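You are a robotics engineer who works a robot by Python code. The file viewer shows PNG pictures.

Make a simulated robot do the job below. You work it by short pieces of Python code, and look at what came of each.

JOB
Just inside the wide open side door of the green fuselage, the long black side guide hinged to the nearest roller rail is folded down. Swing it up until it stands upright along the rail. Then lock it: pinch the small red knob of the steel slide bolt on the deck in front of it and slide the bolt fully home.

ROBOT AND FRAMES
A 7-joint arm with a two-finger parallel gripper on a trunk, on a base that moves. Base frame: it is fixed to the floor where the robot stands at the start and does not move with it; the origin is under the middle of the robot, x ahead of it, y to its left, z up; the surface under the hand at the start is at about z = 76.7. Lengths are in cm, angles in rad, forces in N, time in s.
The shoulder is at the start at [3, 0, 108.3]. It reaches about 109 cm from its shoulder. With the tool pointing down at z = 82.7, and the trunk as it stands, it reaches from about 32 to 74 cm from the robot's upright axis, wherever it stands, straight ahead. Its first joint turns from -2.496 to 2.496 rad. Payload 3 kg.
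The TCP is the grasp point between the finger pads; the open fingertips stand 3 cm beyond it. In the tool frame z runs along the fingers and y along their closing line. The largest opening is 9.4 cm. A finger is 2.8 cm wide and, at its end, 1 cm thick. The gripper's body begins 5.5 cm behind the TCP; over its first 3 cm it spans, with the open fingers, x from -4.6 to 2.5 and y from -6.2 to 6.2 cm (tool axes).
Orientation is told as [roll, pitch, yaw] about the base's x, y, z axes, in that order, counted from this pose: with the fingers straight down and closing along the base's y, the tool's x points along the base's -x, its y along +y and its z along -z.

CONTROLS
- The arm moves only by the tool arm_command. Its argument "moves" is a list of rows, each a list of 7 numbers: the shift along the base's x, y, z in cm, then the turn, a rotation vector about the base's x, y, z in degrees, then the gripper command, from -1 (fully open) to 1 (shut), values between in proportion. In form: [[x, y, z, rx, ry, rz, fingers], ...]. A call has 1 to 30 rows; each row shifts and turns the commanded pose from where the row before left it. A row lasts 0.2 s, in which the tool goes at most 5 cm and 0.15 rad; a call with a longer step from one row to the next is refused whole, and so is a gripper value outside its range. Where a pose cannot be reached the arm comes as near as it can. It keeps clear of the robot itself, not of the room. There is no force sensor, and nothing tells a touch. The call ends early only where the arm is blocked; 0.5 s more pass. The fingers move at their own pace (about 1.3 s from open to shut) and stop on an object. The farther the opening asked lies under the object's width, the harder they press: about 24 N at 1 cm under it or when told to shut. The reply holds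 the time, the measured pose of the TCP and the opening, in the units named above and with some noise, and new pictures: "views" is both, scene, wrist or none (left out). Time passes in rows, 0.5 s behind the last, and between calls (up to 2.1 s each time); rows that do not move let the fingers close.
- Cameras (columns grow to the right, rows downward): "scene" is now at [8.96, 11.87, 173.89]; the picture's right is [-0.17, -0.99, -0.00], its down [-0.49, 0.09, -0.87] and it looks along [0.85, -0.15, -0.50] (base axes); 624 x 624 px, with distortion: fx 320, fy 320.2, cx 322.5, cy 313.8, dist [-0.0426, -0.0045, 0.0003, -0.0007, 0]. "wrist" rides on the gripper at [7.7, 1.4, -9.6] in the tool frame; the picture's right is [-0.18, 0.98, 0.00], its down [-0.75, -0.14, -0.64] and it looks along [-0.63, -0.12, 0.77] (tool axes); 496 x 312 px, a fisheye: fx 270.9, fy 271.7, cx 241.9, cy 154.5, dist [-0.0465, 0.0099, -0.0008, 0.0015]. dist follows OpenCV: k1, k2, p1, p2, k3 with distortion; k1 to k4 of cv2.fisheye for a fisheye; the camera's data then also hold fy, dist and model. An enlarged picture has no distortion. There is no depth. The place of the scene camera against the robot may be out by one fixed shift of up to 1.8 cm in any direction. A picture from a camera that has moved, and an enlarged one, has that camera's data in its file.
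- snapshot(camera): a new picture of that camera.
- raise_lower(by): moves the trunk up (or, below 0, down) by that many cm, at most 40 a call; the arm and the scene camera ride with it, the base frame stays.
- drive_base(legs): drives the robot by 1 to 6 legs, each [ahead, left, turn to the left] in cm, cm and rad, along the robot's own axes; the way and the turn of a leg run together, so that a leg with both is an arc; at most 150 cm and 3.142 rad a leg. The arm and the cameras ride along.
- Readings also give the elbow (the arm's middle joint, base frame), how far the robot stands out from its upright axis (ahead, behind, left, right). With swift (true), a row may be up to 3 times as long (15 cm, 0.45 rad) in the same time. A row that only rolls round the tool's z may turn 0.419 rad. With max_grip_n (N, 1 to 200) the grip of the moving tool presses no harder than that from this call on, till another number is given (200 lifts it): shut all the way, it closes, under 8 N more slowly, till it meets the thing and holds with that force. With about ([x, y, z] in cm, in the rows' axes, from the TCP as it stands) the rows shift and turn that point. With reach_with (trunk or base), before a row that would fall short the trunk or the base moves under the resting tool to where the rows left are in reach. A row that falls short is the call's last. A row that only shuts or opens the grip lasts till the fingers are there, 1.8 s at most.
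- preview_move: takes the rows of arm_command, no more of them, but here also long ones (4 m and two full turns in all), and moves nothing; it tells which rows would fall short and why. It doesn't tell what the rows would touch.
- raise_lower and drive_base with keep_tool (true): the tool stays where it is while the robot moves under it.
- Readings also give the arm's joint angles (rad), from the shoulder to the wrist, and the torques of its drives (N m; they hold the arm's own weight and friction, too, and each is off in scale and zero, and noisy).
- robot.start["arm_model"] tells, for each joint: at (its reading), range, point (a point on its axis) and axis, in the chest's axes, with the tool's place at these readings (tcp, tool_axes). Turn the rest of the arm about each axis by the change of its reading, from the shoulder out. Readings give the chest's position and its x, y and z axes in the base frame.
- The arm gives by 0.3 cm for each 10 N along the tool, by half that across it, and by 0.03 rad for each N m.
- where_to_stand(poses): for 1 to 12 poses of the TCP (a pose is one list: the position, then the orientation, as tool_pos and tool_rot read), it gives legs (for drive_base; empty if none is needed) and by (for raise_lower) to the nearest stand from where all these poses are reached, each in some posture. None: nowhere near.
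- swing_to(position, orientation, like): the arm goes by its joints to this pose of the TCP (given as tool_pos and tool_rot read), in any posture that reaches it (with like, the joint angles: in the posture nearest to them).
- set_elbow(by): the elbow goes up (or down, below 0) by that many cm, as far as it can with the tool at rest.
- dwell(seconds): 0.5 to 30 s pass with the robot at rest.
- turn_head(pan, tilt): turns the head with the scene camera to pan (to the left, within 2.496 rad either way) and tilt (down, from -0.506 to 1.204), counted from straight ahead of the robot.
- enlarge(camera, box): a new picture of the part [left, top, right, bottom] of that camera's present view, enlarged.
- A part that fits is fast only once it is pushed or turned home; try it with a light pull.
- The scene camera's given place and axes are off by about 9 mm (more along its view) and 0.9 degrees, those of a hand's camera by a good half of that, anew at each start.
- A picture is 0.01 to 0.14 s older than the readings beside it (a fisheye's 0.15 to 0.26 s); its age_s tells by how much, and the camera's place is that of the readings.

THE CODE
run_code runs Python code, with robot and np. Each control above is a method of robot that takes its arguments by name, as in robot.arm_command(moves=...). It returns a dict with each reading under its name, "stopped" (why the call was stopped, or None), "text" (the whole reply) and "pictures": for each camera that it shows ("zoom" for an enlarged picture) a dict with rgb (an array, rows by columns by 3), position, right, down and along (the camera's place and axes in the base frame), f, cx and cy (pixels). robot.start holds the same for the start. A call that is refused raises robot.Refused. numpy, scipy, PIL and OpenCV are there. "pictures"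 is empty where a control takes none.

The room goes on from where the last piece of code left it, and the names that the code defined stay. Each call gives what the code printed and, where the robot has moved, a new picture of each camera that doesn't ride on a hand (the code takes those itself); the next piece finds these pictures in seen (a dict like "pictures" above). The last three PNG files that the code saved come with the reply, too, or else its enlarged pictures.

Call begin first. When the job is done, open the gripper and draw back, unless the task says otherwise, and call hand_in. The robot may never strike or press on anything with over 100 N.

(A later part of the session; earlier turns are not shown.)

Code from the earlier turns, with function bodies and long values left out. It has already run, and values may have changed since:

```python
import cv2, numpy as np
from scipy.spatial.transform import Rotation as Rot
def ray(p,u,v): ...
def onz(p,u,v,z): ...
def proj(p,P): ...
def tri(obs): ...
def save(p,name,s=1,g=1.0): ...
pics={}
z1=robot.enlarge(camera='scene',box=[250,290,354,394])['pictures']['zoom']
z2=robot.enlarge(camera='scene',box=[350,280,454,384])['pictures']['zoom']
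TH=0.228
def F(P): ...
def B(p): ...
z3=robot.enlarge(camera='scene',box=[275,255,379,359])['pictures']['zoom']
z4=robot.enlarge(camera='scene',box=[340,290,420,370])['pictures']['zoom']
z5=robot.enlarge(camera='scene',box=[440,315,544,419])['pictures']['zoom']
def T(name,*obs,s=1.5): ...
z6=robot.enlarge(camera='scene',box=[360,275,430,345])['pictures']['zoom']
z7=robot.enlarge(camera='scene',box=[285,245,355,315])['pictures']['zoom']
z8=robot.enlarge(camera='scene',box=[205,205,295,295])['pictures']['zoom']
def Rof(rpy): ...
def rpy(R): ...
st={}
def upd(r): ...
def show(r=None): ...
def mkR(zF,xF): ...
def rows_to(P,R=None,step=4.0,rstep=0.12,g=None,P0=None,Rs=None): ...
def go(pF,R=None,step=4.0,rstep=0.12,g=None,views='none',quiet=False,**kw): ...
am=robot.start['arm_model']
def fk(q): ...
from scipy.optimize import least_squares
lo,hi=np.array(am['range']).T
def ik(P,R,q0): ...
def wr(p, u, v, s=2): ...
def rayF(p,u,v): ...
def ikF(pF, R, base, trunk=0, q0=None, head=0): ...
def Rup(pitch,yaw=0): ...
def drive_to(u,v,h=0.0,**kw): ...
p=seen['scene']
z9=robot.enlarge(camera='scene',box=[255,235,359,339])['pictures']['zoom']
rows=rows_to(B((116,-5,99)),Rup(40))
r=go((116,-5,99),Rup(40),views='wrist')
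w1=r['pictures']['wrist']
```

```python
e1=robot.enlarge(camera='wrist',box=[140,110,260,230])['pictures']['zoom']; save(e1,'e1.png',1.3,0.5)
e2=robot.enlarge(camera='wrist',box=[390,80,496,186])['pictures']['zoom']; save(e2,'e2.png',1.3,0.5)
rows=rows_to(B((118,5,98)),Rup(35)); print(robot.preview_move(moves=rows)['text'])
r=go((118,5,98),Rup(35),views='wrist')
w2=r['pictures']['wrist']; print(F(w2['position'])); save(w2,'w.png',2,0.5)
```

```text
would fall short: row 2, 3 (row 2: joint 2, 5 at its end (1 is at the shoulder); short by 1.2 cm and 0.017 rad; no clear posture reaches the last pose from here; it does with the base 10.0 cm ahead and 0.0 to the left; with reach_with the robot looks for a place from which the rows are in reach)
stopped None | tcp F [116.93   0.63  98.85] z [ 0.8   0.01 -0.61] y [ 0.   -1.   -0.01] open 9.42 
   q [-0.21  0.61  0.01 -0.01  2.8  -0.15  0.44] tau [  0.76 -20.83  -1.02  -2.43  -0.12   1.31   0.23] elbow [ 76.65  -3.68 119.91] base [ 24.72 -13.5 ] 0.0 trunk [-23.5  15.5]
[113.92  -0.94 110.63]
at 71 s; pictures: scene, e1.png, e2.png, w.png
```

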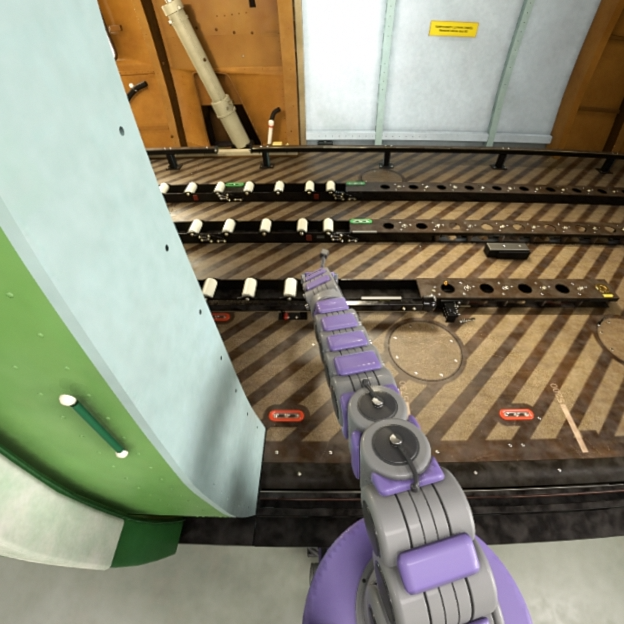

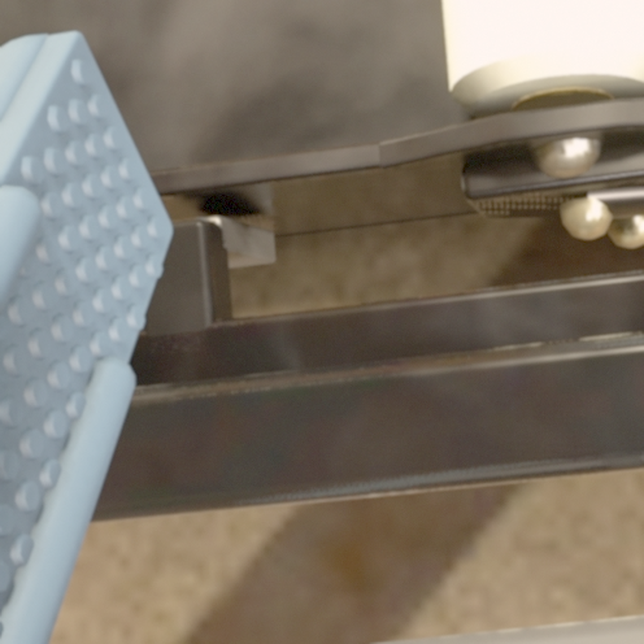

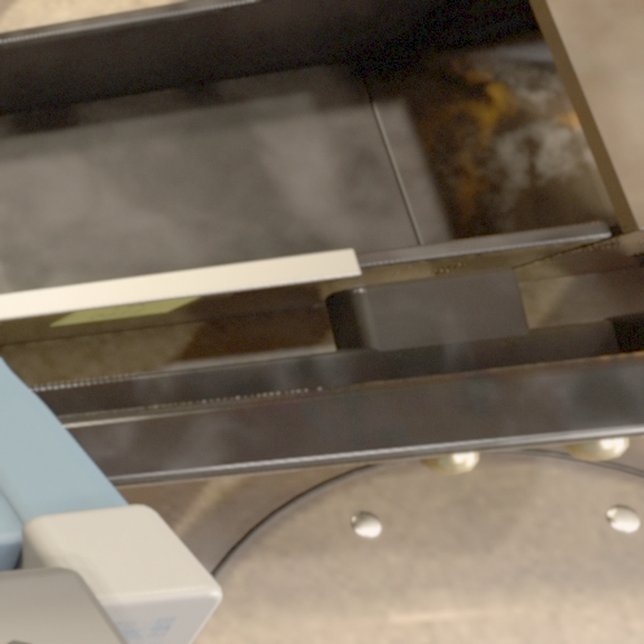

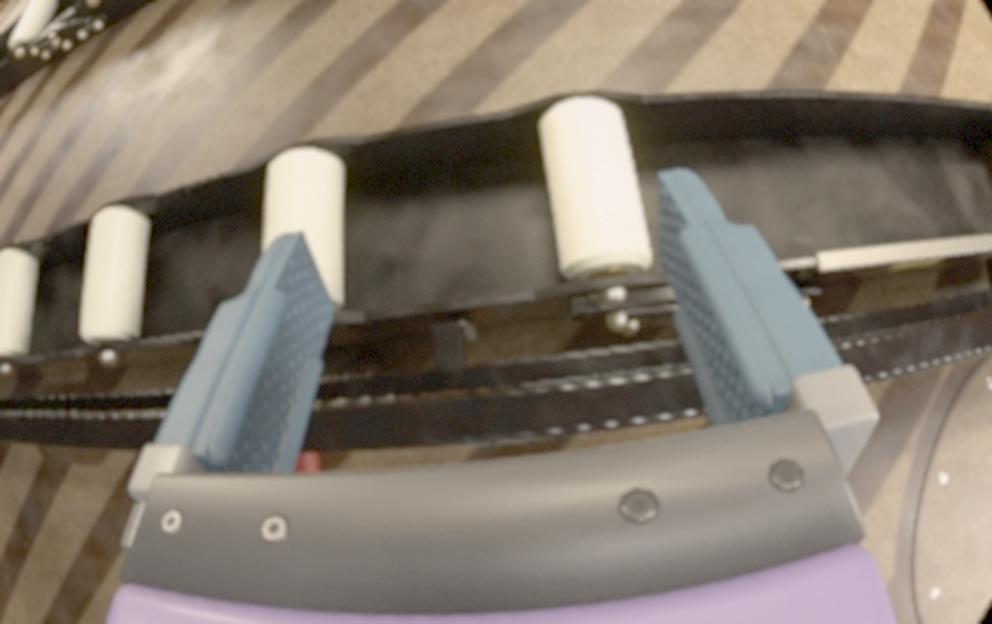

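```python
print(r['text'])
e3=robot.enlarge(camera='wrist',box=[160,120,280,240])['pictures']['zoom']; save(e3,'e3.png',1.3,0.5)
e4=robot.enlarge(camera='wrist',box=[0,140,100,240])['pictures']['zoom']; save(e4,'e4.png',1.3,0.5)
print(e3['rgb'].shape)
for tgt,R in [((117,-28,95),Rup(45)),((119,-25,97),Rup(45)),((120,-20,97),Rup(40))]:
    rows=rows_to(B(tgt),R); print(robot.preview_move(moves=rows)['text'])
```

```text
clock: 70.6
tool_pos: [113.76, 27.04, 98.85]
tool_rot: [-0.013, 0.919, -2.923]
opening: 9.42
joint angles: [-0.215, 0.614, 0.01, -0.009, 2.8, -0.148, 0.442]
joint torques: [0.76, -20.83, -1.02, -2.43, -0.12, 1.31, 0.23]
elbow: [75.5, 13.74, 119.91]
out of reach, approached as far as the arm can: row 2 (row 2: joint 2 at its end (1 is at the shoulder); short by 1.2 cm and 0.017 rad)
joints allow a turn about the tool's z of: [2.618, -3.491]
trunk travel left (down, up): [-23.5, 15.5]
robot x, y, heading: [27.13, -7.56, 0.228]
stands out: [95.5, 29.5, 26.3, 26.0]
chest position: [27.47, -7.34, 122.58]
chest axes: [[0.9735, 0.2286, -0.0036], [-0.2286, 0.9735, -0.0017], [0.0031, 0.0025, 1.0]]
head pan, tilt: [0.002, 0.852]
(496, 496, 3)
would fall short: row 4, 5, 6, 7, 8 (row 4: joint 2, 5 at its end (1 is at the shoulder); short by 2.2 cm and 0.017 rad; no clear posture reaches the last pose from here; it does with the base 10.0 cm ahead and 0.0 to the left; with reach_with the robot looks for a place from which the rows are in reach)
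would fall short: row 3, 4, 5, 6, 7 (row 3: joint 2, 5 at its end (1 is at the shoulder); short by 3.8 cm and 0.017 rad; no clear posture reaches the last pose from here; it does with the base 10.0 cm ahead and 0.0 to the left; with reach_with the robot looks for a place from which the rows are in reach)
would fall short: row 2, 3, 4, 5, 6 (row 2: joint 2, 5 at its end (1 is at the shoulder); short by 1.2 cm and 0.0 rad; no clear posture reaches the last pose from here; it does with the base 10.0 cm ahead and 0.0 to the left; with reach_with the robot looks for a place from which the rows are in reach)
at 71 s; pictures: scene, e3.png, e4.png
```

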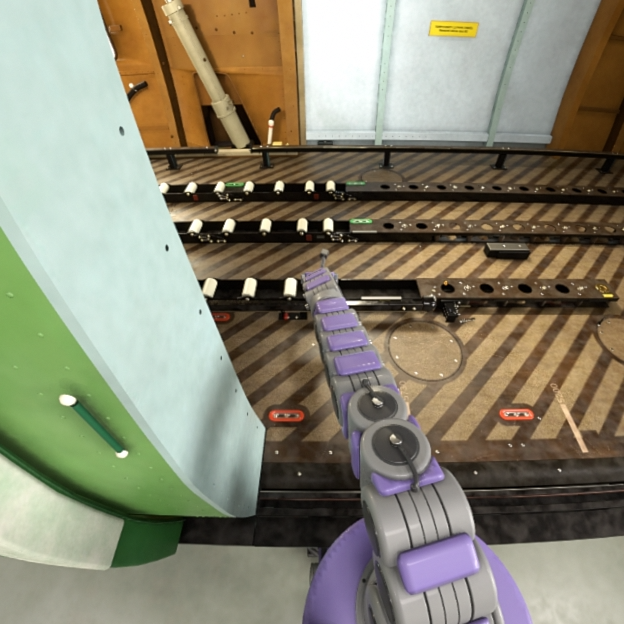

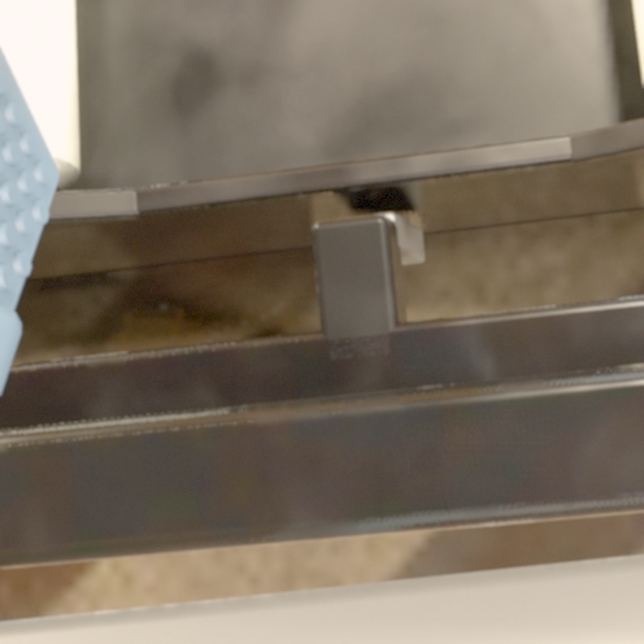

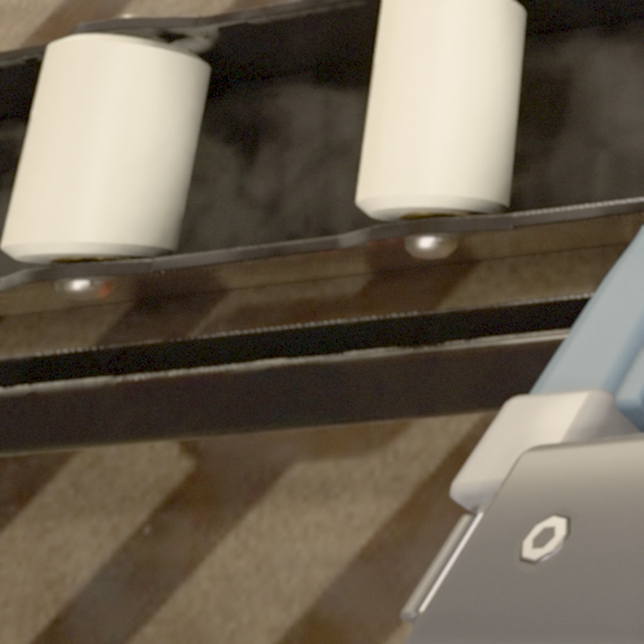

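```python
r=go((105,-8,104),Rup(40))
r=upd(robot.raise_lower(by=-9,keep_tool=True)); show(r); print(st['chest position'])
for tgt,R in [((117,-28,97),Rup(45)),((122,-25,98),Rup(45)),((120,-25,98),Rup(55))]:
    rows=rows_to(B(tgt),R); print(robot.preview_move(moves=rows)['text'])
```

```text
stopped None | tcp F [104.91  -8.42 103.36] z [ 0.77  0.01 -0.64] y [ 0. -1. -0.] open 9.42 
   q [-0.75  0.41  0.53  0.23  2.39  0.01  0.34] tau [  0.25 -15.34  -3.92  -1.98   0.18   1.68   0.2 ] elbow [ 69.42  -8.55 133.74] base [ 24.69 -13.53] 0.0 trunk [-22.5  16.5]
stopped None | tcp F [104.95  -8.4  103.67] z [ 0.77  0.   -0.64] y [ 0. -1. -0.] open 9.42 
   q [-0.87  0.33  0.61  0.2   2.33 -0.07  0.21] tau [  0.9  -12.26  -7.81  -2.77   0.12   1.05   0.21] elbow [ 67.39  -9.78 130.58] base [ 24.73 -13.51] 0.0 trunk [-14.3  24.7]
[ 27.48  -7.42 113.65]
would fall short: row 2, 3, 4, 5, 6 (row 2: joint 5 at its end (1 is at the shoulder); short by 1.5 cm and 0.0 rad; no clear posture reaches the last pose from here; it does with the base 10.0 cm ahead and 0.0 to the left; it does with the tool turned by [0.175, -0.157, 0.14] rad about the base axes; with reach_with the robot looks for a place from which the rows are in reach)
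would fall short: row 2, 3, 4, 5, 6, 7 (row 2: joint 5 at its end (1 is at the shoulder); short by 0.9 cm and 0.0 rad; no clear posture reaches the last pose from here; it does with the base 10.0 cm ahead and 0.0 to the left; with reach_with the robot looks for a place from which the rows are in reach)
would fall short: row 2, 3, 4, 5, 6 (row 2: joint 5 at its end (1 is at the shoulder); short by 2.0 cm and 0.017 rad; no clear posture reaches the last pose from here; it does with the base 10.0 cm ahead and 0.0 to the left; it does with the tool turned by [0.122, -0.506, 0.0] rad about the base axes; with reach_with the robot looks for a place from which the rows are in reach)
at 74 s; pictures: scene
```

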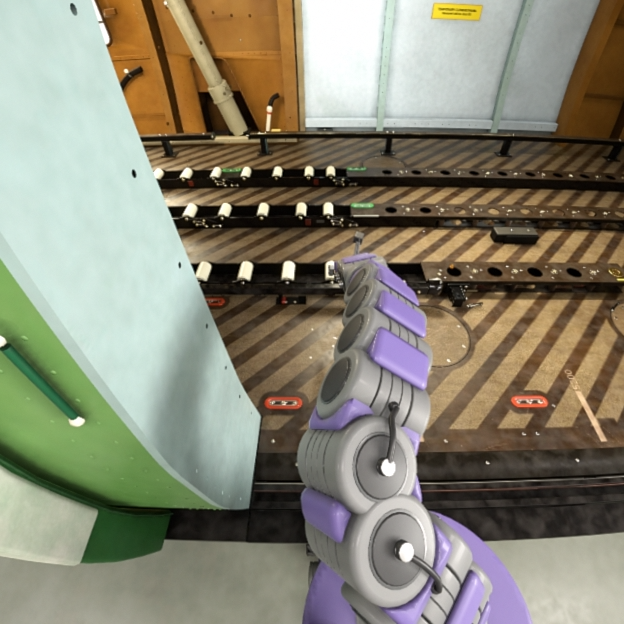

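```python
def fk(q):
    Rm=Rot.from_rotvec([0,0,-q[0]]).as_matrix(); p=np.array([2.72,0.1,0.2]); pts=[p.copy()]
    def hinge(ax,a,L):
        nonlocal Rm,p
        Rm=Rm@Rot.from_rotvec(np.array(ax,float)*a).as_matrix(); p=p+Rm[:,2]*L; pts.append(p.copy())
    for L in (6.77,6.77,6.8): hinge([0,1,0],q[1],L)
    for L in (6.8,6.92): hinge([1,0,0],q[2],L)
    for L in (6.79,6.79,6.79,6.8): hinge([0,1,0],q[3],L)
    hinge([0,0,1],q[4],6.2)
    for L in (6.77,6.77,6.0): hinge([0,1,0],q[5],L)
    hinge([0,0,1],q[6],13.5)
    return p,Rm,pts
p,Rm,_=fk(am['at']); print(p,am['tcp']); print(Rm,np.array(am['tool_axes']).T)
r=upd(robot.dwell(seconds=0.5))
def chk():
    Rc=st['chest axes'].T; p,Rm,_=fk(st['joint angles']); print(F(Rc@p+st['chest position']),F(st['tool_pos']),Rot.from_matrix(Rc@Rm@Rof(st['tool_rot']).T).as_rotvec())
chk()
def ikF(pF,R,base=None,cz=None,q0=None,head=0,w=0.3):
    if base is None:
        Rc=st['chest axes'].T; c=st['chest position'].copy()
    else:
        Rc=Rot.from_rotvec([0,0,TH+head]).as_matrix(); c=B([base[0],base[1],0])+Rc@np.array([0.3,0,0]); c[2]=st['chest position'][2]
    if cz is not None: c[2]=cz
    q0=st['joint angles'] if q0 is None else np.array(q0,float)
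    P=Rc.T@(B(np.array(pF,float))-c); Rt=Rc.T@R
    def f(q):
        p,Rm,_=fk(q); return np.r_[p-P,20*Rot.from_matrix(Rm@Rt.T).as_rotvec(),w*(q-q0)*np.array([0.3,1,1,1,.3,1,.3])]
    s=least_squares(f,np.clip(q0,lo+1e-3,hi-1e-3),bounds=(lo,hi))
    return s.x,np.linalg.norm(s.fun[:6]),np.array([F(Rc@p+c) for p in fk(s.x)[2]])
for cz in (113,107,101):
  for tgt,pitch in [((113,15,81),20),((113,15,81),35),((113,15,81),50),((113,8,81),35),((115,-10,84),10),((115,-10,84),30),((120,-10,88),45),((120,-10,88),60)]:
    q,e,pts=ikF(tgt,Rup(pitch),cz=cz,q0=[0,0.5,0,0.1,0,0,2.9]); print(cz,tgt,pitch,q,round(e,2),pts[13],pts[11])
```

```text
[ 53.05 -21.88  -5.27] [53.09, -21.9, -5.22]
[[-1.  0.  0.]
 [ 0.  1. -0.]
 [-0. -0. -1.]] [[-1. -0.  0.]
 [-0.  1. -0.]
 [-0. -0. -1.]]
[104.74  -8.56 103.64] [105.03  -8.42 103.58] [-0. -0. -0.]
113 (113, 15, 81) 20 [-0.4   0.65 -0.01  0.06  1.07 -0.13  2.26] 3.0 [98.3  13.43 87.44] [86.75 12.14 92.67]
113 (113, 15, 81) 35 [-0.39  0.65 -0.01  0.01  2.13 -0.12  1.21] 2.78 [99.64 13.49 89.64] [88.98 12.17 96.5 ]
113 (113, 15, 81) 50 [-0.6   0.64  0.19  0.01  0.38  0.13  3.  ] 6.48 [100.24  10.01  90.85] [90.64  7.23 98.75]
113 (113, 8, 81) 35 [-0.3   0.65 -0.01  0.02  2.16 -0.1   1.14] 0.74 [101.3    7.67  88.98] [90.67  6.9  95.98]
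113 (115, -10, 84) 10 [ 0.04  0.64 -0.06  0.11  0.14 -0.2   3.  ] 0.0 [101.71 -10.    86.34] [ 89.51 -10.19  89.87]
113 (115, -10, 84) 30 [-0.1   0.59  0.04  0.11  0.19 -0.04  2.98] 0.0 [103.31 -10.    90.75] [ 92.39 -10.04  97.35]
113 (120, -10, 88) 45 [-0.13  0.64  0.07 -0.05  0.18  0.19  3.  ] 3.5 [106.95 -11.06  97.24] [ 96.48 -11.59 104.44]
113 (120, -10, 88) 60 [-0.11  0.63  0.07 -0.06  0.15  0.27  3.  ] 6.34 [106.46 -11.4   98.96] [ 96.97 -12.07 107.3 ]
107 (113, 15, 81) 20 [-0.41  0.65 -0.01  0.02  1.41 -0.14  1.9 ] 0.37 [100.04  14.78  85.78] [88.22 13.81 90.43]
107 (113, 15, 81) 35 [-0.39  0.65 -0.01 -0.03  2.41 -0.17  0.9 ] 0.79 [101.24  14.54  88.82] [90.4  13.45 95.39]
107 (113, 15, 81) 50 [-0.67  0.61  0.24  0.02  0.34  0.16  3.  ] 5.93 [101.01  10.32  90.48] [91.35  7.64 98.32]
107 (113, 8, 81) 35 [-0.22  0.59 -0.07  0.07  2.07 -0.12  1.24] 0.01 [101.93   8.    88.73] [91.36  7.26 95.82]
107 (115, -10, 84) 10 [ 0.09  0.57 -0.1   0.18  0.17 -0.23  3.  ] 0.0 [101.71 -10.    86.34] [ 89.56 -10.21  90.01]
107 (115, -10, 84) 30 [-0.1   0.53  0.03  0.16  0.19 -0.05  2.97] 0.0 [103.31 -10.    90.75] [ 92.41 -10.05  97.39]
107 (120, -10, 88) 45 [-0.16  0.61  0.1  -0.05  0.17  0.22  3.  ] 2.8 [107.75 -11.    97.03] [ 97.25 -11.48 104.15]
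107 (120, -10, 88) 60 [-0.13  0.6   0.08 -0.06  0.14  0.3   3.  ] 5.83 [107.09 -11.39  98.58] [ 97.53 -12.03 106.81]
101 (113, 15, 81) 20 [-0.44  0.57  0.01  0.09  1.27 -0.14  2.05] 0.01 [100.31  15.    85.61] [88.53 14.14 90.37]
101 (113, 15, 81) 35 [-0.83  0.59  0.33  0.04  0.33  0.08  3.  ] 4.03 [100.49  11.53  88.1 ] [89.54  9.4  94.3 ]
101 (113, 15, 81) 50 [-0.73  0.58  0.28  0.01  0.29  0.19  3.  ] 5.73 [101.45  10.46  90.25] [91.69  7.83 97.96]
101 (113, 8, 81) 35 [-0.84  0.59  0.38  0.04  0.3   0.09  3.  ] 2.12 [101.18   6.21  88.41] [90.23  5.11 94.87]
101 (115, -10, 84) 10 [ 0.13  0.51 -0.14  0.22  0.23 -0.23  3.  ] 0.0 [101.71 -10.    86.34] [ 89.56 -10.21  90.  ]
101 (115, -10, 84) 30 [-0.12  0.48  0.05  0.19  0.21 -0.04  2.93] 0.0 [103.31 -10.    90.75] [ 92.37 -10.05  97.33]
101 (120, -10, 88) 45 [-0.19  0.58  0.12 -0.05  0.15  0.25  3.  ] 2.53 [108.1  -10.97  96.89] [ 97.53 -11.41 103.86]
101 (120, -10, 88) 60 [-0.14  0.57  0.09 -0.06  0.13  0.33  3.  ] 5.68 [107.32 -11.38  98.23] [ 97.64 -12.   106.28]
at 75 s; pictures: scene
```

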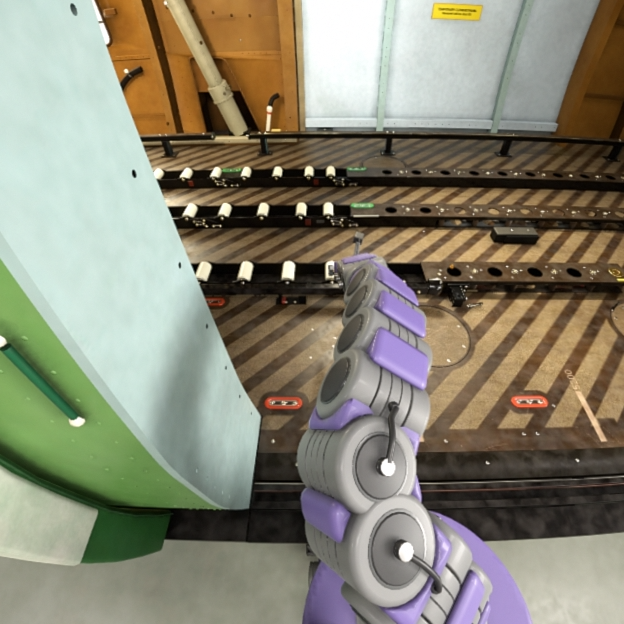

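```python
def swing(pF,R,q0):
    q,e,pts=ikF(pF,R,q0=q0); print('ik',q,e)
    r=upd(robot.swing_to(position=[*map(float,B(np.array(pF,float)))],orientation=[*map(float,rpy(R))],like=[*map(float,q)])); show(r); return r
r=swing((100,-14,100),Rup(30),[0,0.35,0,0.4,0.15,-0.2,2.9])
```

```text
ik [-0.08  0.32  0.13  0.44 -0.07 -0.21  3.  ] 0.0012951047961400944
stopped None | tcp F [ 99.92 -13.98 100.11] z [ 0.87 -0.   -0.5 ] y [-0. -1.  0.] open 9.42 
   q [-0.39  0.32  0.49  0.41 -0.23 -0.19  2.66] tau [  0.59 -14.72  -4.88  -1.02  -0.45  -0.99   0.26] elbow [ 66.9  -18.93 130.27] base [ 24.73 -13.51] 0.0 trunk [-14.3  24.7]
at 79 s; pictures: scene
```

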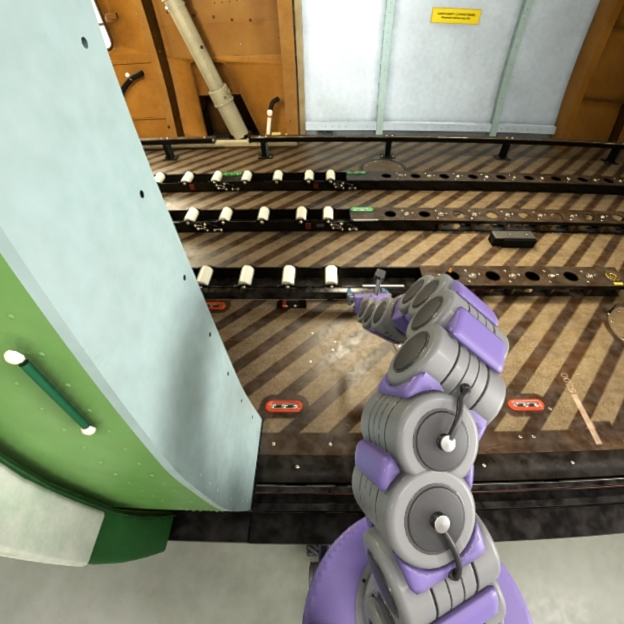

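```python
def look(pF,size,name,cam='wrist',s=None,g=0.55,p=None):
    p=robot.snapshot(camera=cam)['pictures'][cam] if p is None else p
    H,W=p['rgb'].shape[:2]
    u,v=proj(p,B(np.array(pF,float)))[0]
    l=int(np.clip(u-size/2,0,W-size)); t=int(np.clip(v-size/2,0,H-size))
    z=robot.enlarge(camera=cam,box=[l,t,l+size,t+size])['pictures']['zoom']
    s=(2 if cam=='wrist' else 1.5) if s is None else s
    z['s']=s
    save(z,name,s,g); return z
r=upd(robot.raise_lower(by=-7,keep_tool=True)); show(r)
r=go((104,4,86),Rup(10),views='wrist')
w3=r['pictures']['wrist']; print(F(w3['position'])); save(w3,'w.png',2,0.6)
e5=look((115,10,83),130,'e5.png')
```

```text
stopped the arm was blocked (the scanner: something stands in the trunk's way); the commanded pose is now the measured one | tcp F [ 99.95 -14.04 100.07] z [ 0.87 -0.   -0.5 ] y [-0. -1.  0.] open 9.42 
   q [-0.35  0.28  0.46  0.42 -0.09 -0.18  2.53] tau [  0.2  -14.06  -5.2   -1.64  -0.39  -0.62   0.23] elbow [ 65.74 -19.77 129.02] base [ 24.73 -13.51] 0.0 trunk [-11.5  27.5]
stopped None | tcp F [103.15   0.31  88.86] z [ 0.97  0.   -0.24] y [ 0.   -1.   -0.01] open 9.42 
   q [-0.64  0.46  0.34  0.35  0.   -0.33  3.02] tau [  0.07 -16.61  -2.81  -2.46  -0.12  -1.1    0.22] elbow [ 69.63  -2.17 115.12] base [ 24.71 -13.52] 0.0 trunk [-11.5  27.5]
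[95.85 -1.1  98.56]
at 84 s; pictures: scene, w.png, e5.png
```

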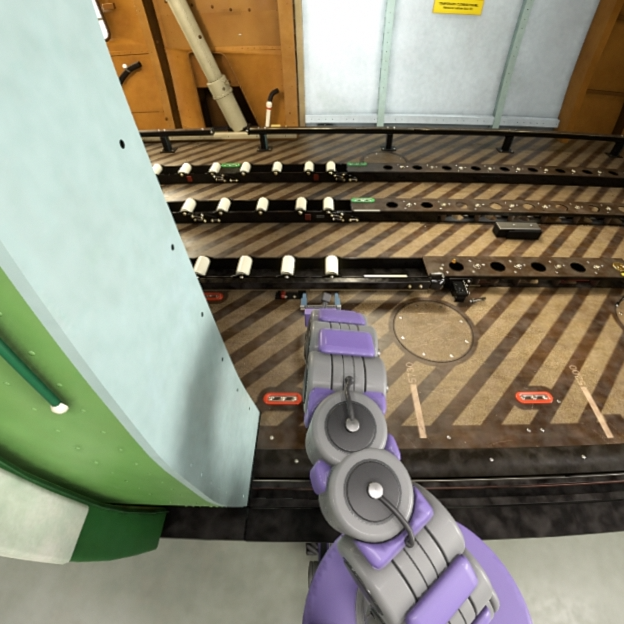

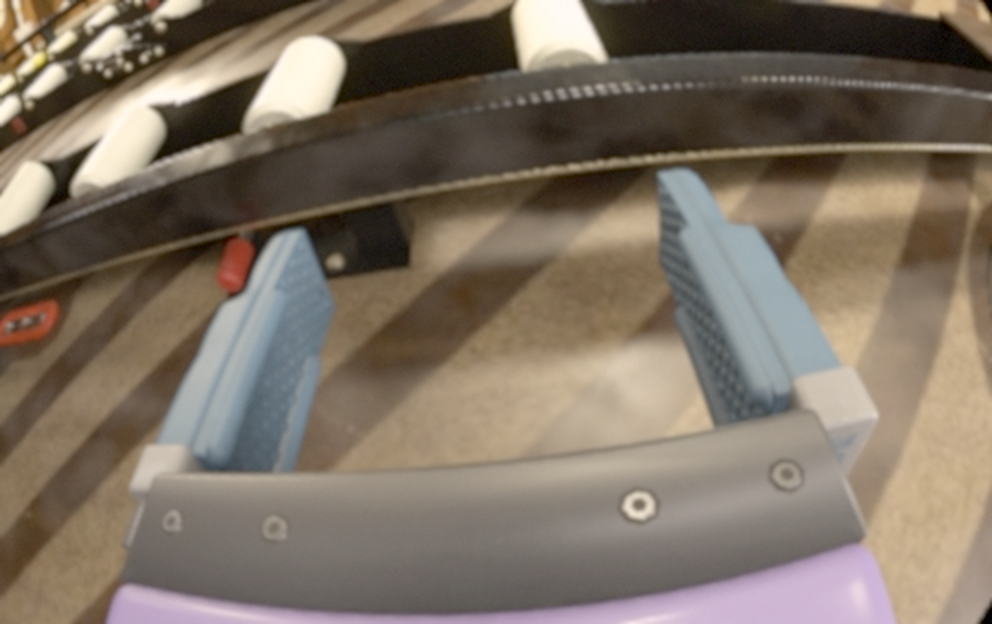

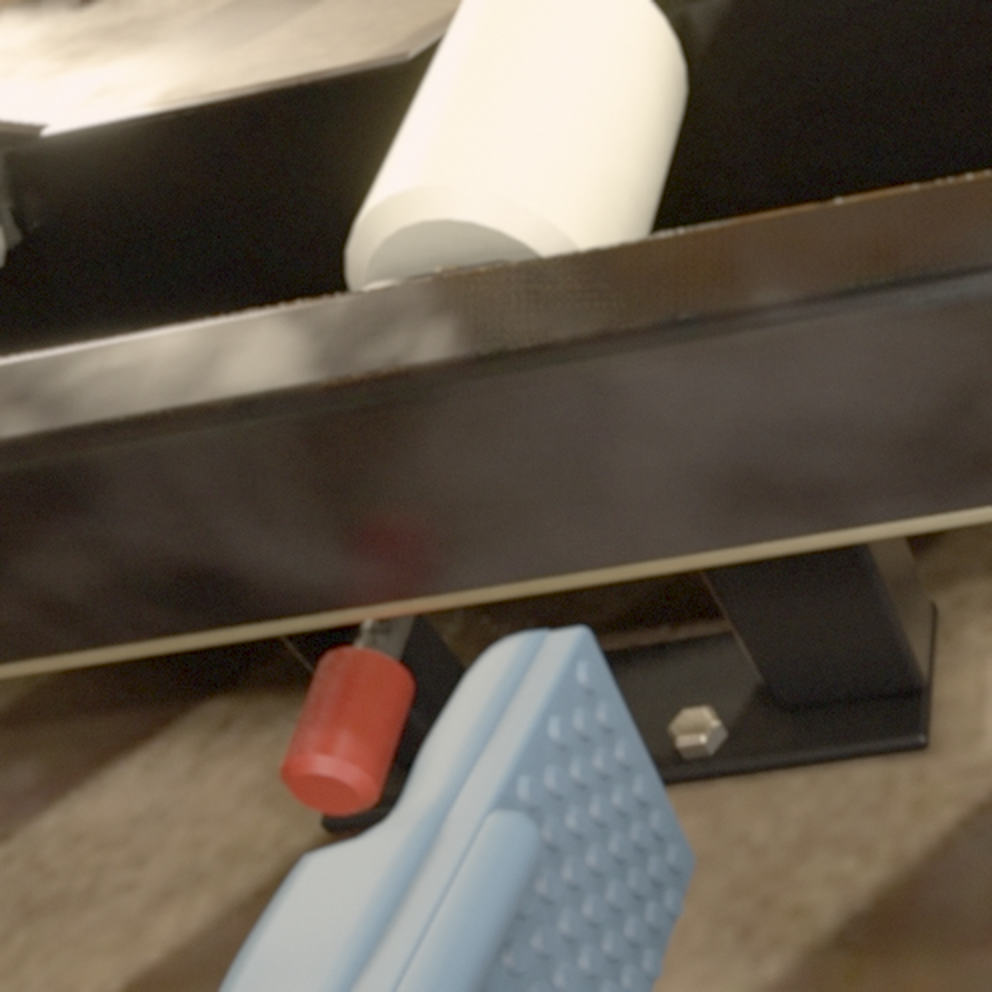

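```python
e1['s']=e2['s']=e3['s']=e4['s']=1.3
for z in (z1,z2,z3,z4,z5,z6,z7,z8,z9): z['s']=1.5
def px(z,u,v): s=z.get('s',1); return (u+0.5)/s-0.5,(v+0.5)/s-0.5
def rF(z,u,v):
    o,d=ray(z,*px(z,u,v)); return F(o),F(d)
def L2(name,*obs):
    A=np.zeros((2,2));b=np.zeros(2);R=[]
    for z,u,v in obs:
        o,d=rF(z,u,v); o=o[[0,2]]; d=d[[0,2]]; d/=np.linalg.norm(d); M=np.eye(2)-np.outer(d,d); A+=M;b+=M@o;R.append((o,M))
    X=np.linalg.solve(A,b); print(name,X,[round(float(np.linalg.norm(M@(X-o))),2) for o,M in R]); return X
def T(name,*obs):
    X,e=tri([(z,*px(z,u,v)) for z,u,v in obs]); print(name,F(X),e); return F(X)
def atz(z,u,v,h):
    o,d=rF(z,u,v); return o+d*(h-o[2])/d[2]
def atu(z,u,v,h):
    o,d=rF(z,u,v); return o+d*(h-o[0])/d[0]
L2('top back',(e5,500,262),(e3,320,405))
L2('top front',(e5,500,362),(e3,320,537))
L2('top back',(e5,900,190),(e1,500,355))
L2('top front',(e5,900,285),(e1,500,478))
for h in (82,83,84,86): print(h,'band2 back',atz(e3,450,320,h),'lug end',atz(e3,350,220,h), 'band2 front', atz(e3,450,390,h))
print('rail foot',atz(e3,500,226,76.7),'rail top',atz(e3,450,172,83.5))
print('bottom front edge', atu(e5,500,604,114.3),atu(e5,500,588,114.3))
print('plate FR',atz(e5,925,748,76.7),'hex',atz(e5,697,722,77.5))
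```

```text
top back [115.71  87.68] [0.0, 0.0]
top front [113.53  87.57] [0.0, 0.0]
top back [115.5   87.66] [0.0, 0.0]
top front [113.36  87.65] [0.0, 0.0]
82 band2 back [117.59   3.01  82.  ] lug end [120.05   4.95  82.  ] band2 front [116.13   3.17  82.  ]
83 band2 back [117.46   2.87  83.  ] lug end [119.84   4.75  83.  ] band2 front [116.05   3.03  83.  ]
84 band2 back [117.34   2.73  84.  ] lug end [119.62   4.54  84.  ] band2 front [115.97   2.88  84.  ]
86 band2 back [117.08   2.45  86.  ] lug end [119.2    4.13  86.  ] band2 front [115.82   2.6   86.  ]
rail foot [120.49   2.19  76.7 ] rail top [120.44   2.45  83.5 ]
bottom front edge [114.3   11.24  83.01] [114.3   11.07  83.32]
plate FR [115.62   6.31  76.7 ] hex [116.48  10.64  77.5 ]
at 84 s; pictures: none, as the robot has not moved
```

```python
def Rt(pitch,roll=0,yaw=0): return Rup(pitch,yaw)@Rot.from_rotvec([0,0,np.radians(roll)]).as_matrix()
def pv(pF,R,**k):
    t=robot.preview_move(moves=rows_to(B(np.array(pF,float)),R,**k))['text']; print(t); return t.startswith('every')
r=go((103,-10,97),Rt(30,-35))
for tgt in [(118,-16,96),(116,-16,96)]:
    if pv(tgt,Rt(38,-35)):
        r=go(tgt,Rt(38,-35),views='wrist'); break
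w4=r['pictures']['wrist']; print(F(w4['position'])); save(w4,'w.png',2,0.6)
e6=look((117,-32,84),110,'e6.png',g=0.45)
```

```text
stopped None | tcp F [103.02  -9.82  96.87] z [ 0.87 -0.   -0.49] y [ 0.29 -0.81  0.5 ] open 9.42 
   q [-0.35  0.34  0.32  0.39 -0.02 -0.18  2.17] tau [  0.81 -15.89  -3.38  -1.92  -0.04  -0.78   0.3 ] elbow [ 69.32 -13.44 127.05] base [ 24.72 -13.5 ] 0.0 trunk [-11.5  27.5]
every row is in reach
stopped stopped in row 5: the arm was blocked; the commanded pose is now the measured one | tcp F [117.34 -15.38  96.89] z [ 0.79 -0.   -0.61] y [ 0.35 -0.82  0.45] open 9.42 
   q [ 0.19  0.5  -0.11  0.09 -0.06  0.12  2.62] tau [  0.58 -21.29  -0.64  -4.22   0.02  -0.81   0.36] elbow [ 76.98 -16.17 119.05] base [ 24.73 -13.51] 0.0 trunk [-10.9  28.1]
[114.07 -12.32 108.51]
at 88 s; pictures: scene, w.png, e6.png
```

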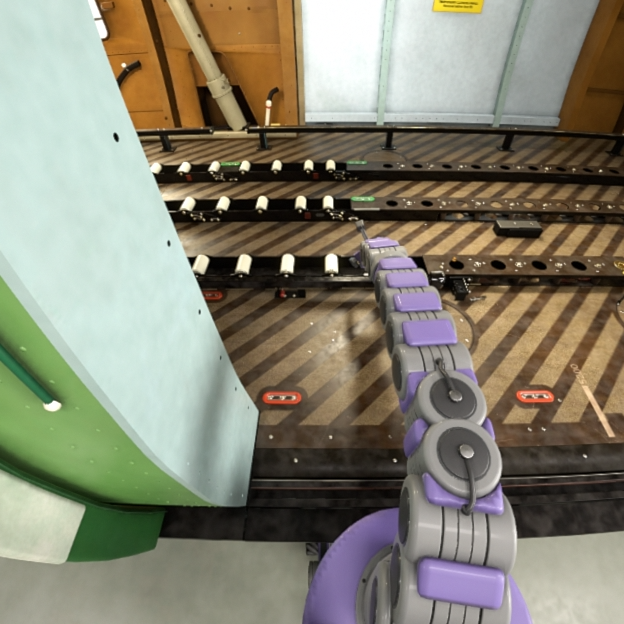

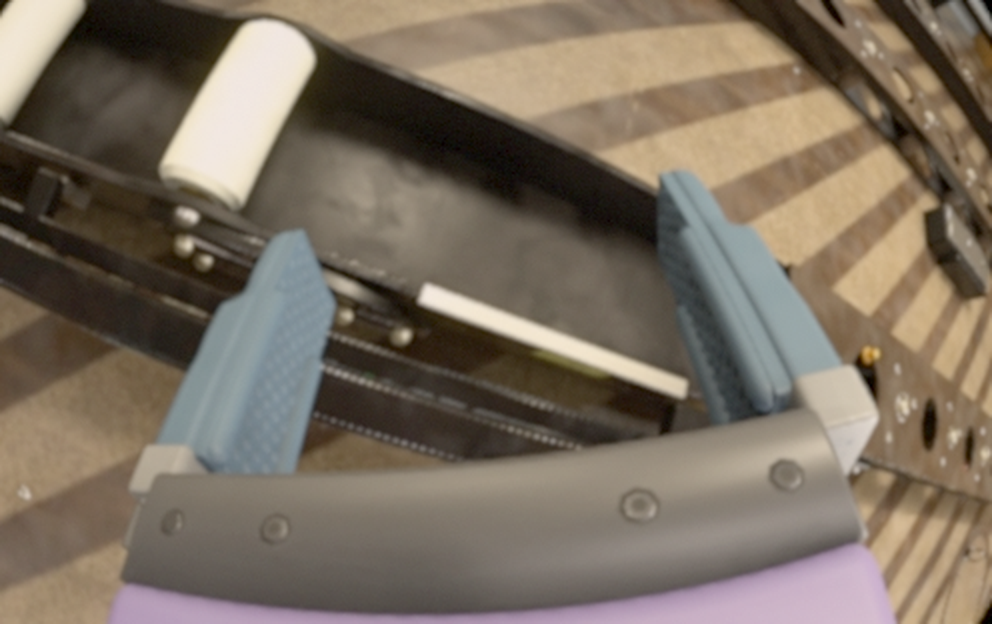

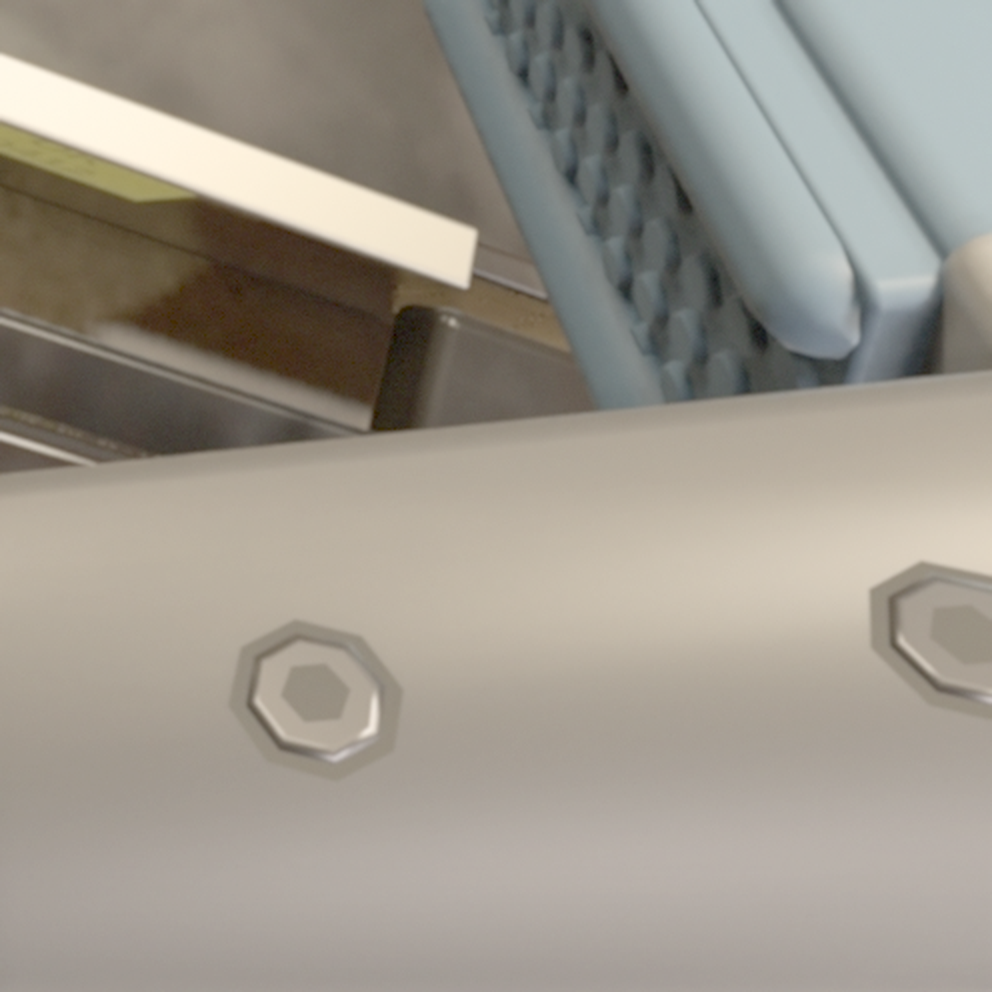

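```python
print(r['text'])
e7=look((118,4.5,83),90,'e7.png',g=0.45)
r=upd(robot.turn_head(pan=0.6,tilt=1.2)); print(r['text']); save(r['pictures']['scene'],'a.png',1.5,0.7)
```

```text
clock: 88.5
tool_pos: [117.78, 11.54, 96.89]
tool_rot: [0.636, 0.703, -2.067]
opening: 9.42
joint angles: [0.19, 0.499, -0.112, 0.089, -0.058, 0.124, 2.621]
joint torques: [0.58, -21.29, -0.64, -4.22, 0.02, -0.81, 0.36]
elbow: [78.64, 1.65, 119.05]
joints allow a turn about the tool's z of: [0.698, -5.76]
trunk travel left (down, up): [-10.9, 28.1]
robot x, y, heading: [27.14, -7.57, 0.228]
stands out: [97.6, 29.5, 26.3, 26.0]
chest position: [27.46, -7.53, 110.07]
chest axes: [[0.9735, 0.2287, -0.0034], [-0.2287, 0.9735, -0.0002], [0.0033, 0.0009, 1.0]]
head pan, tilt: [0.002, 0.852]
stopped in row 5: the arm was blocked; the commanded pose is now the measured one
clock: 90.6
tool_pos: [117.6, 11.56, 97.98]
tool_rot: [0.642, 0.707, -2.058]
opening: 9.42
joint angles: [0.192, 0.489, -0.115, 0.099, -0.051, 0.119, 2.621]
joint torques: [0.32, -36.62, -0.79, 31.76, 0.13, -10.14, 0.37]
elbow: [78.45, 1.86, 120.26]
trunk travel left (down, up): [-10.9, 28.1]
robot x, y, heading: [27.14, -7.57, 0.228]
stands out: [97.5, 29.5, 26.3, 26.0]
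chest position: [27.44, -7.53, 110.06]
chest axes: [[0.9735, 0.2287, -0.0032], [-0.2287, 0.9735, -0.0002], [0.0031, 0.0009, 1.0]]
head pan, tilt: [0.091, 0.902]
stopped: the robot was blocked; the commanded pose is now the measured one
at 91 s; pictures: scene, e7.png, a.png
```

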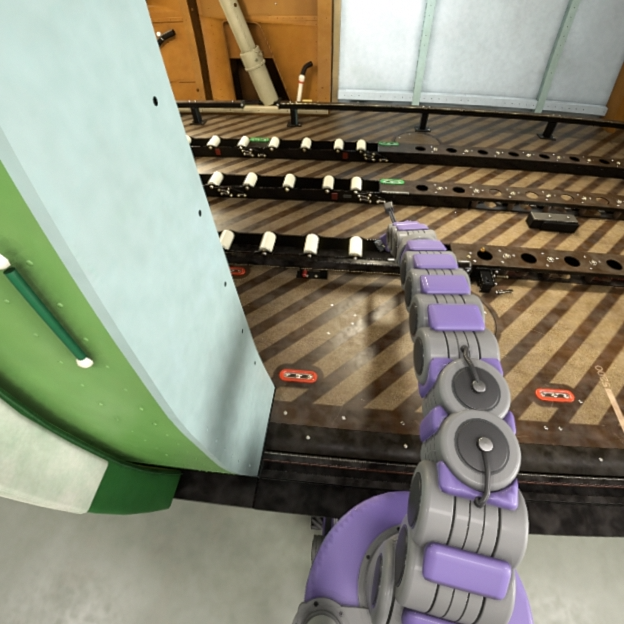

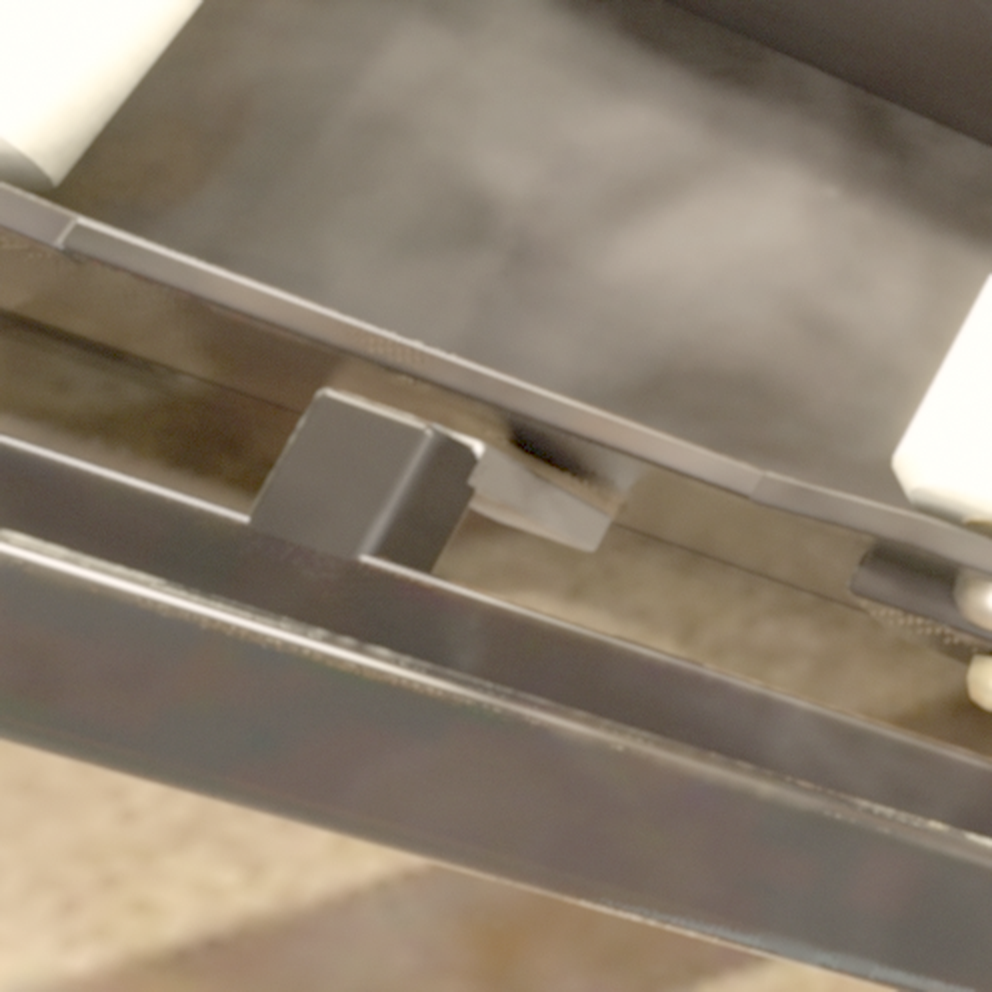

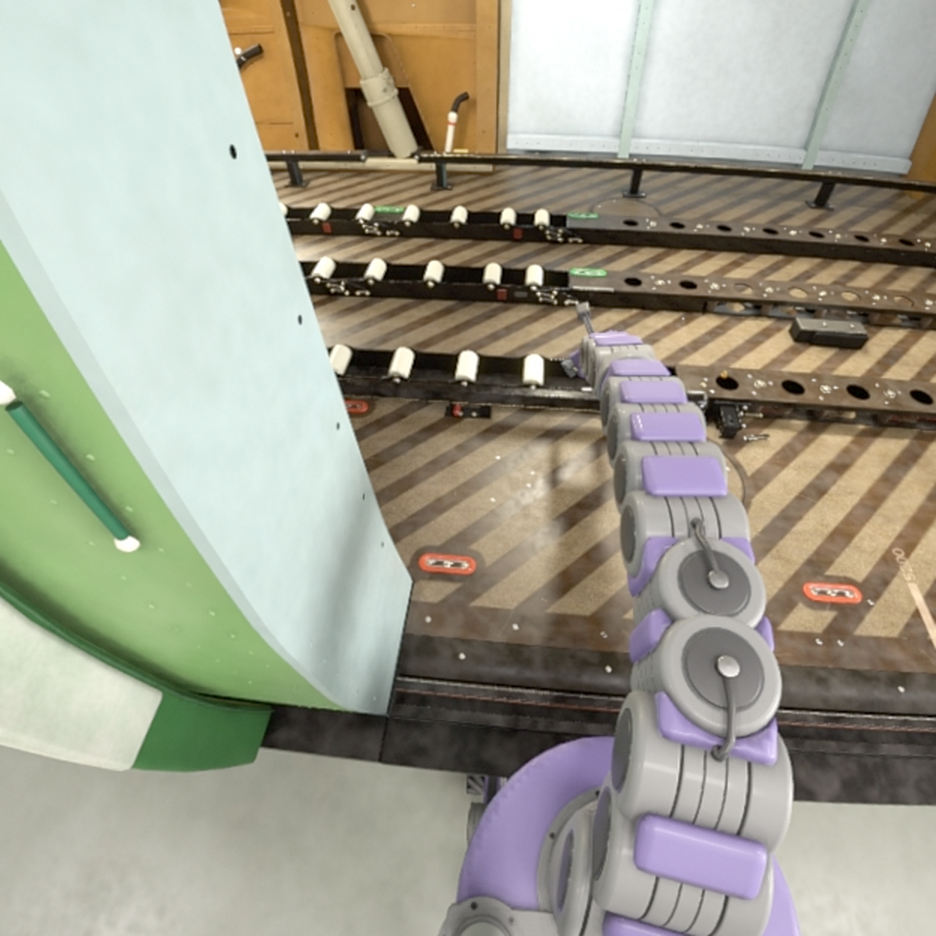

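```python
r=upd(robot.raise_lower(by=6)); print(r['text'])
r=upd(robot.dwell(seconds=0.5)); print(r['text'])
```

```text
clock: 92.0
tool_pos: [117.76, 11.51, 99.36]
tool_rot: [0.642, 0.707, -2.058]
opening: 9.42
joint angles: [0.194, 0.489, -0.115, 0.096, -0.049, 0.124, 2.62]
joint torques: [0.94, -21.02, -1.04, -4.49, 0.06, -0.67, 0.2]
elbow: [78.44, 1.55, 121.17]
trunk travel left (down, up): [-11.9, 27.1]
robot x, y, heading: [27.12, -7.57, 0.228]
stands out: [97.7, 29.5, 26.3, 26.0]
chest position: [27.6, -7.6, 111.13]
chest axes: [[0.9735, 0.2287, -0.0039], [-0.2287, 0.9735, -0.0003], [0.0037, 0.0012, 1.0]]
head pan, tilt: [0.091, 0.902]
stopped: the arm was blocked; the commanded pose is now the measured one
clock: 92.6
tool_pos: [117.74, 11.49, 99.4]
tool_rot: [0.642, 0.707, -2.058]
opening: 9.42
joint angles: [0.194, 0.489, -0.115, 0.096, -0.049, 0.124, 2.62]
joint torques: [0.32, -21.06, -1.06, -3.65, 0.03, -0.72, 0.26]
elbow: [78.45, 1.9, 120.92]
trunk travel left (down, up): [-11.9, 27.1]
robot x, y, heading: [27.14, -7.57, 0.228]
stands out: [97.6, 29.5, 26.3, 26.0]
chest position: [27.58, -7.61, 111.14]
chest axes: [[0.9735, 0.2286, -0.0035], [-0.2286, 0.9735, -0.0003], [0.0033, 0.0011, 1.0]]
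head pan, tilt: [0.091, 0.902]
at 93 s; pictures: scene
```

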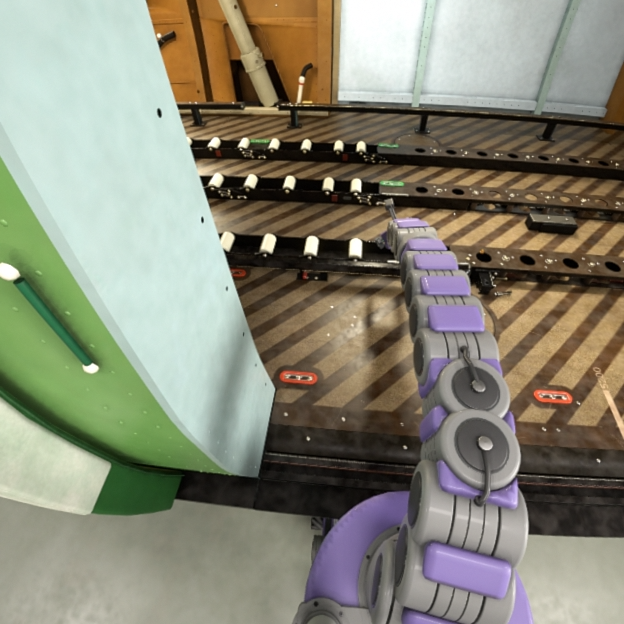

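```python
r=upd(robot.raise_lower(by=5)); print(r['text'])
r=upd(robot.turn_head(pan=0.0,tilt=0.85)); show(r)
```

```text
clock: 93.8
tool_pos: [117.77, 11.53, 104.34]
tool_rot: [0.642, 0.707, -2.058]
opening: 9.42
joint angles: [0.197, 0.487, -0.119, 0.098, -0.049, 0.124, 2.621]
joint torques: [0.67, -19.27, -0.82, -3.85, 0.08, -0.67, 0.32]
elbow: [78.41, 1.86, 126.17]
trunk travel left (down, up): [-16.9, 22.1]
robot x, y, heading: [27.13, -7.57, 0.228]
stands out: [97.6, 29.5, 26.3, 26.0]
chest position: [27.53, -7.49, 115.87]
chest axes: [[0.9735, 0.2287, -0.0037], [-0.2287, 0.9735, -0.0002], [0.0035, 0.0011, 1.0]]
head pan, tilt: [0.091, 0.902]
stopped None | tcp F [117.33 -15.4  104.37] z [ 0.79  0.   -0.61] y [ 0.35 -0.82  0.46] open 9.42 
   q [ 0.2   0.49 -0.12  0.1  -0.05  0.12  2.62] tau [  1.01 -20.39  -1.09  -3.46   0.05  -0.81   0.29] elbow [ 76.8  -15.91 126.17] base [ 24.73 -13.51] 0.0 trunk [-16.9  22.1]
at 95 s; pictures: scene
```

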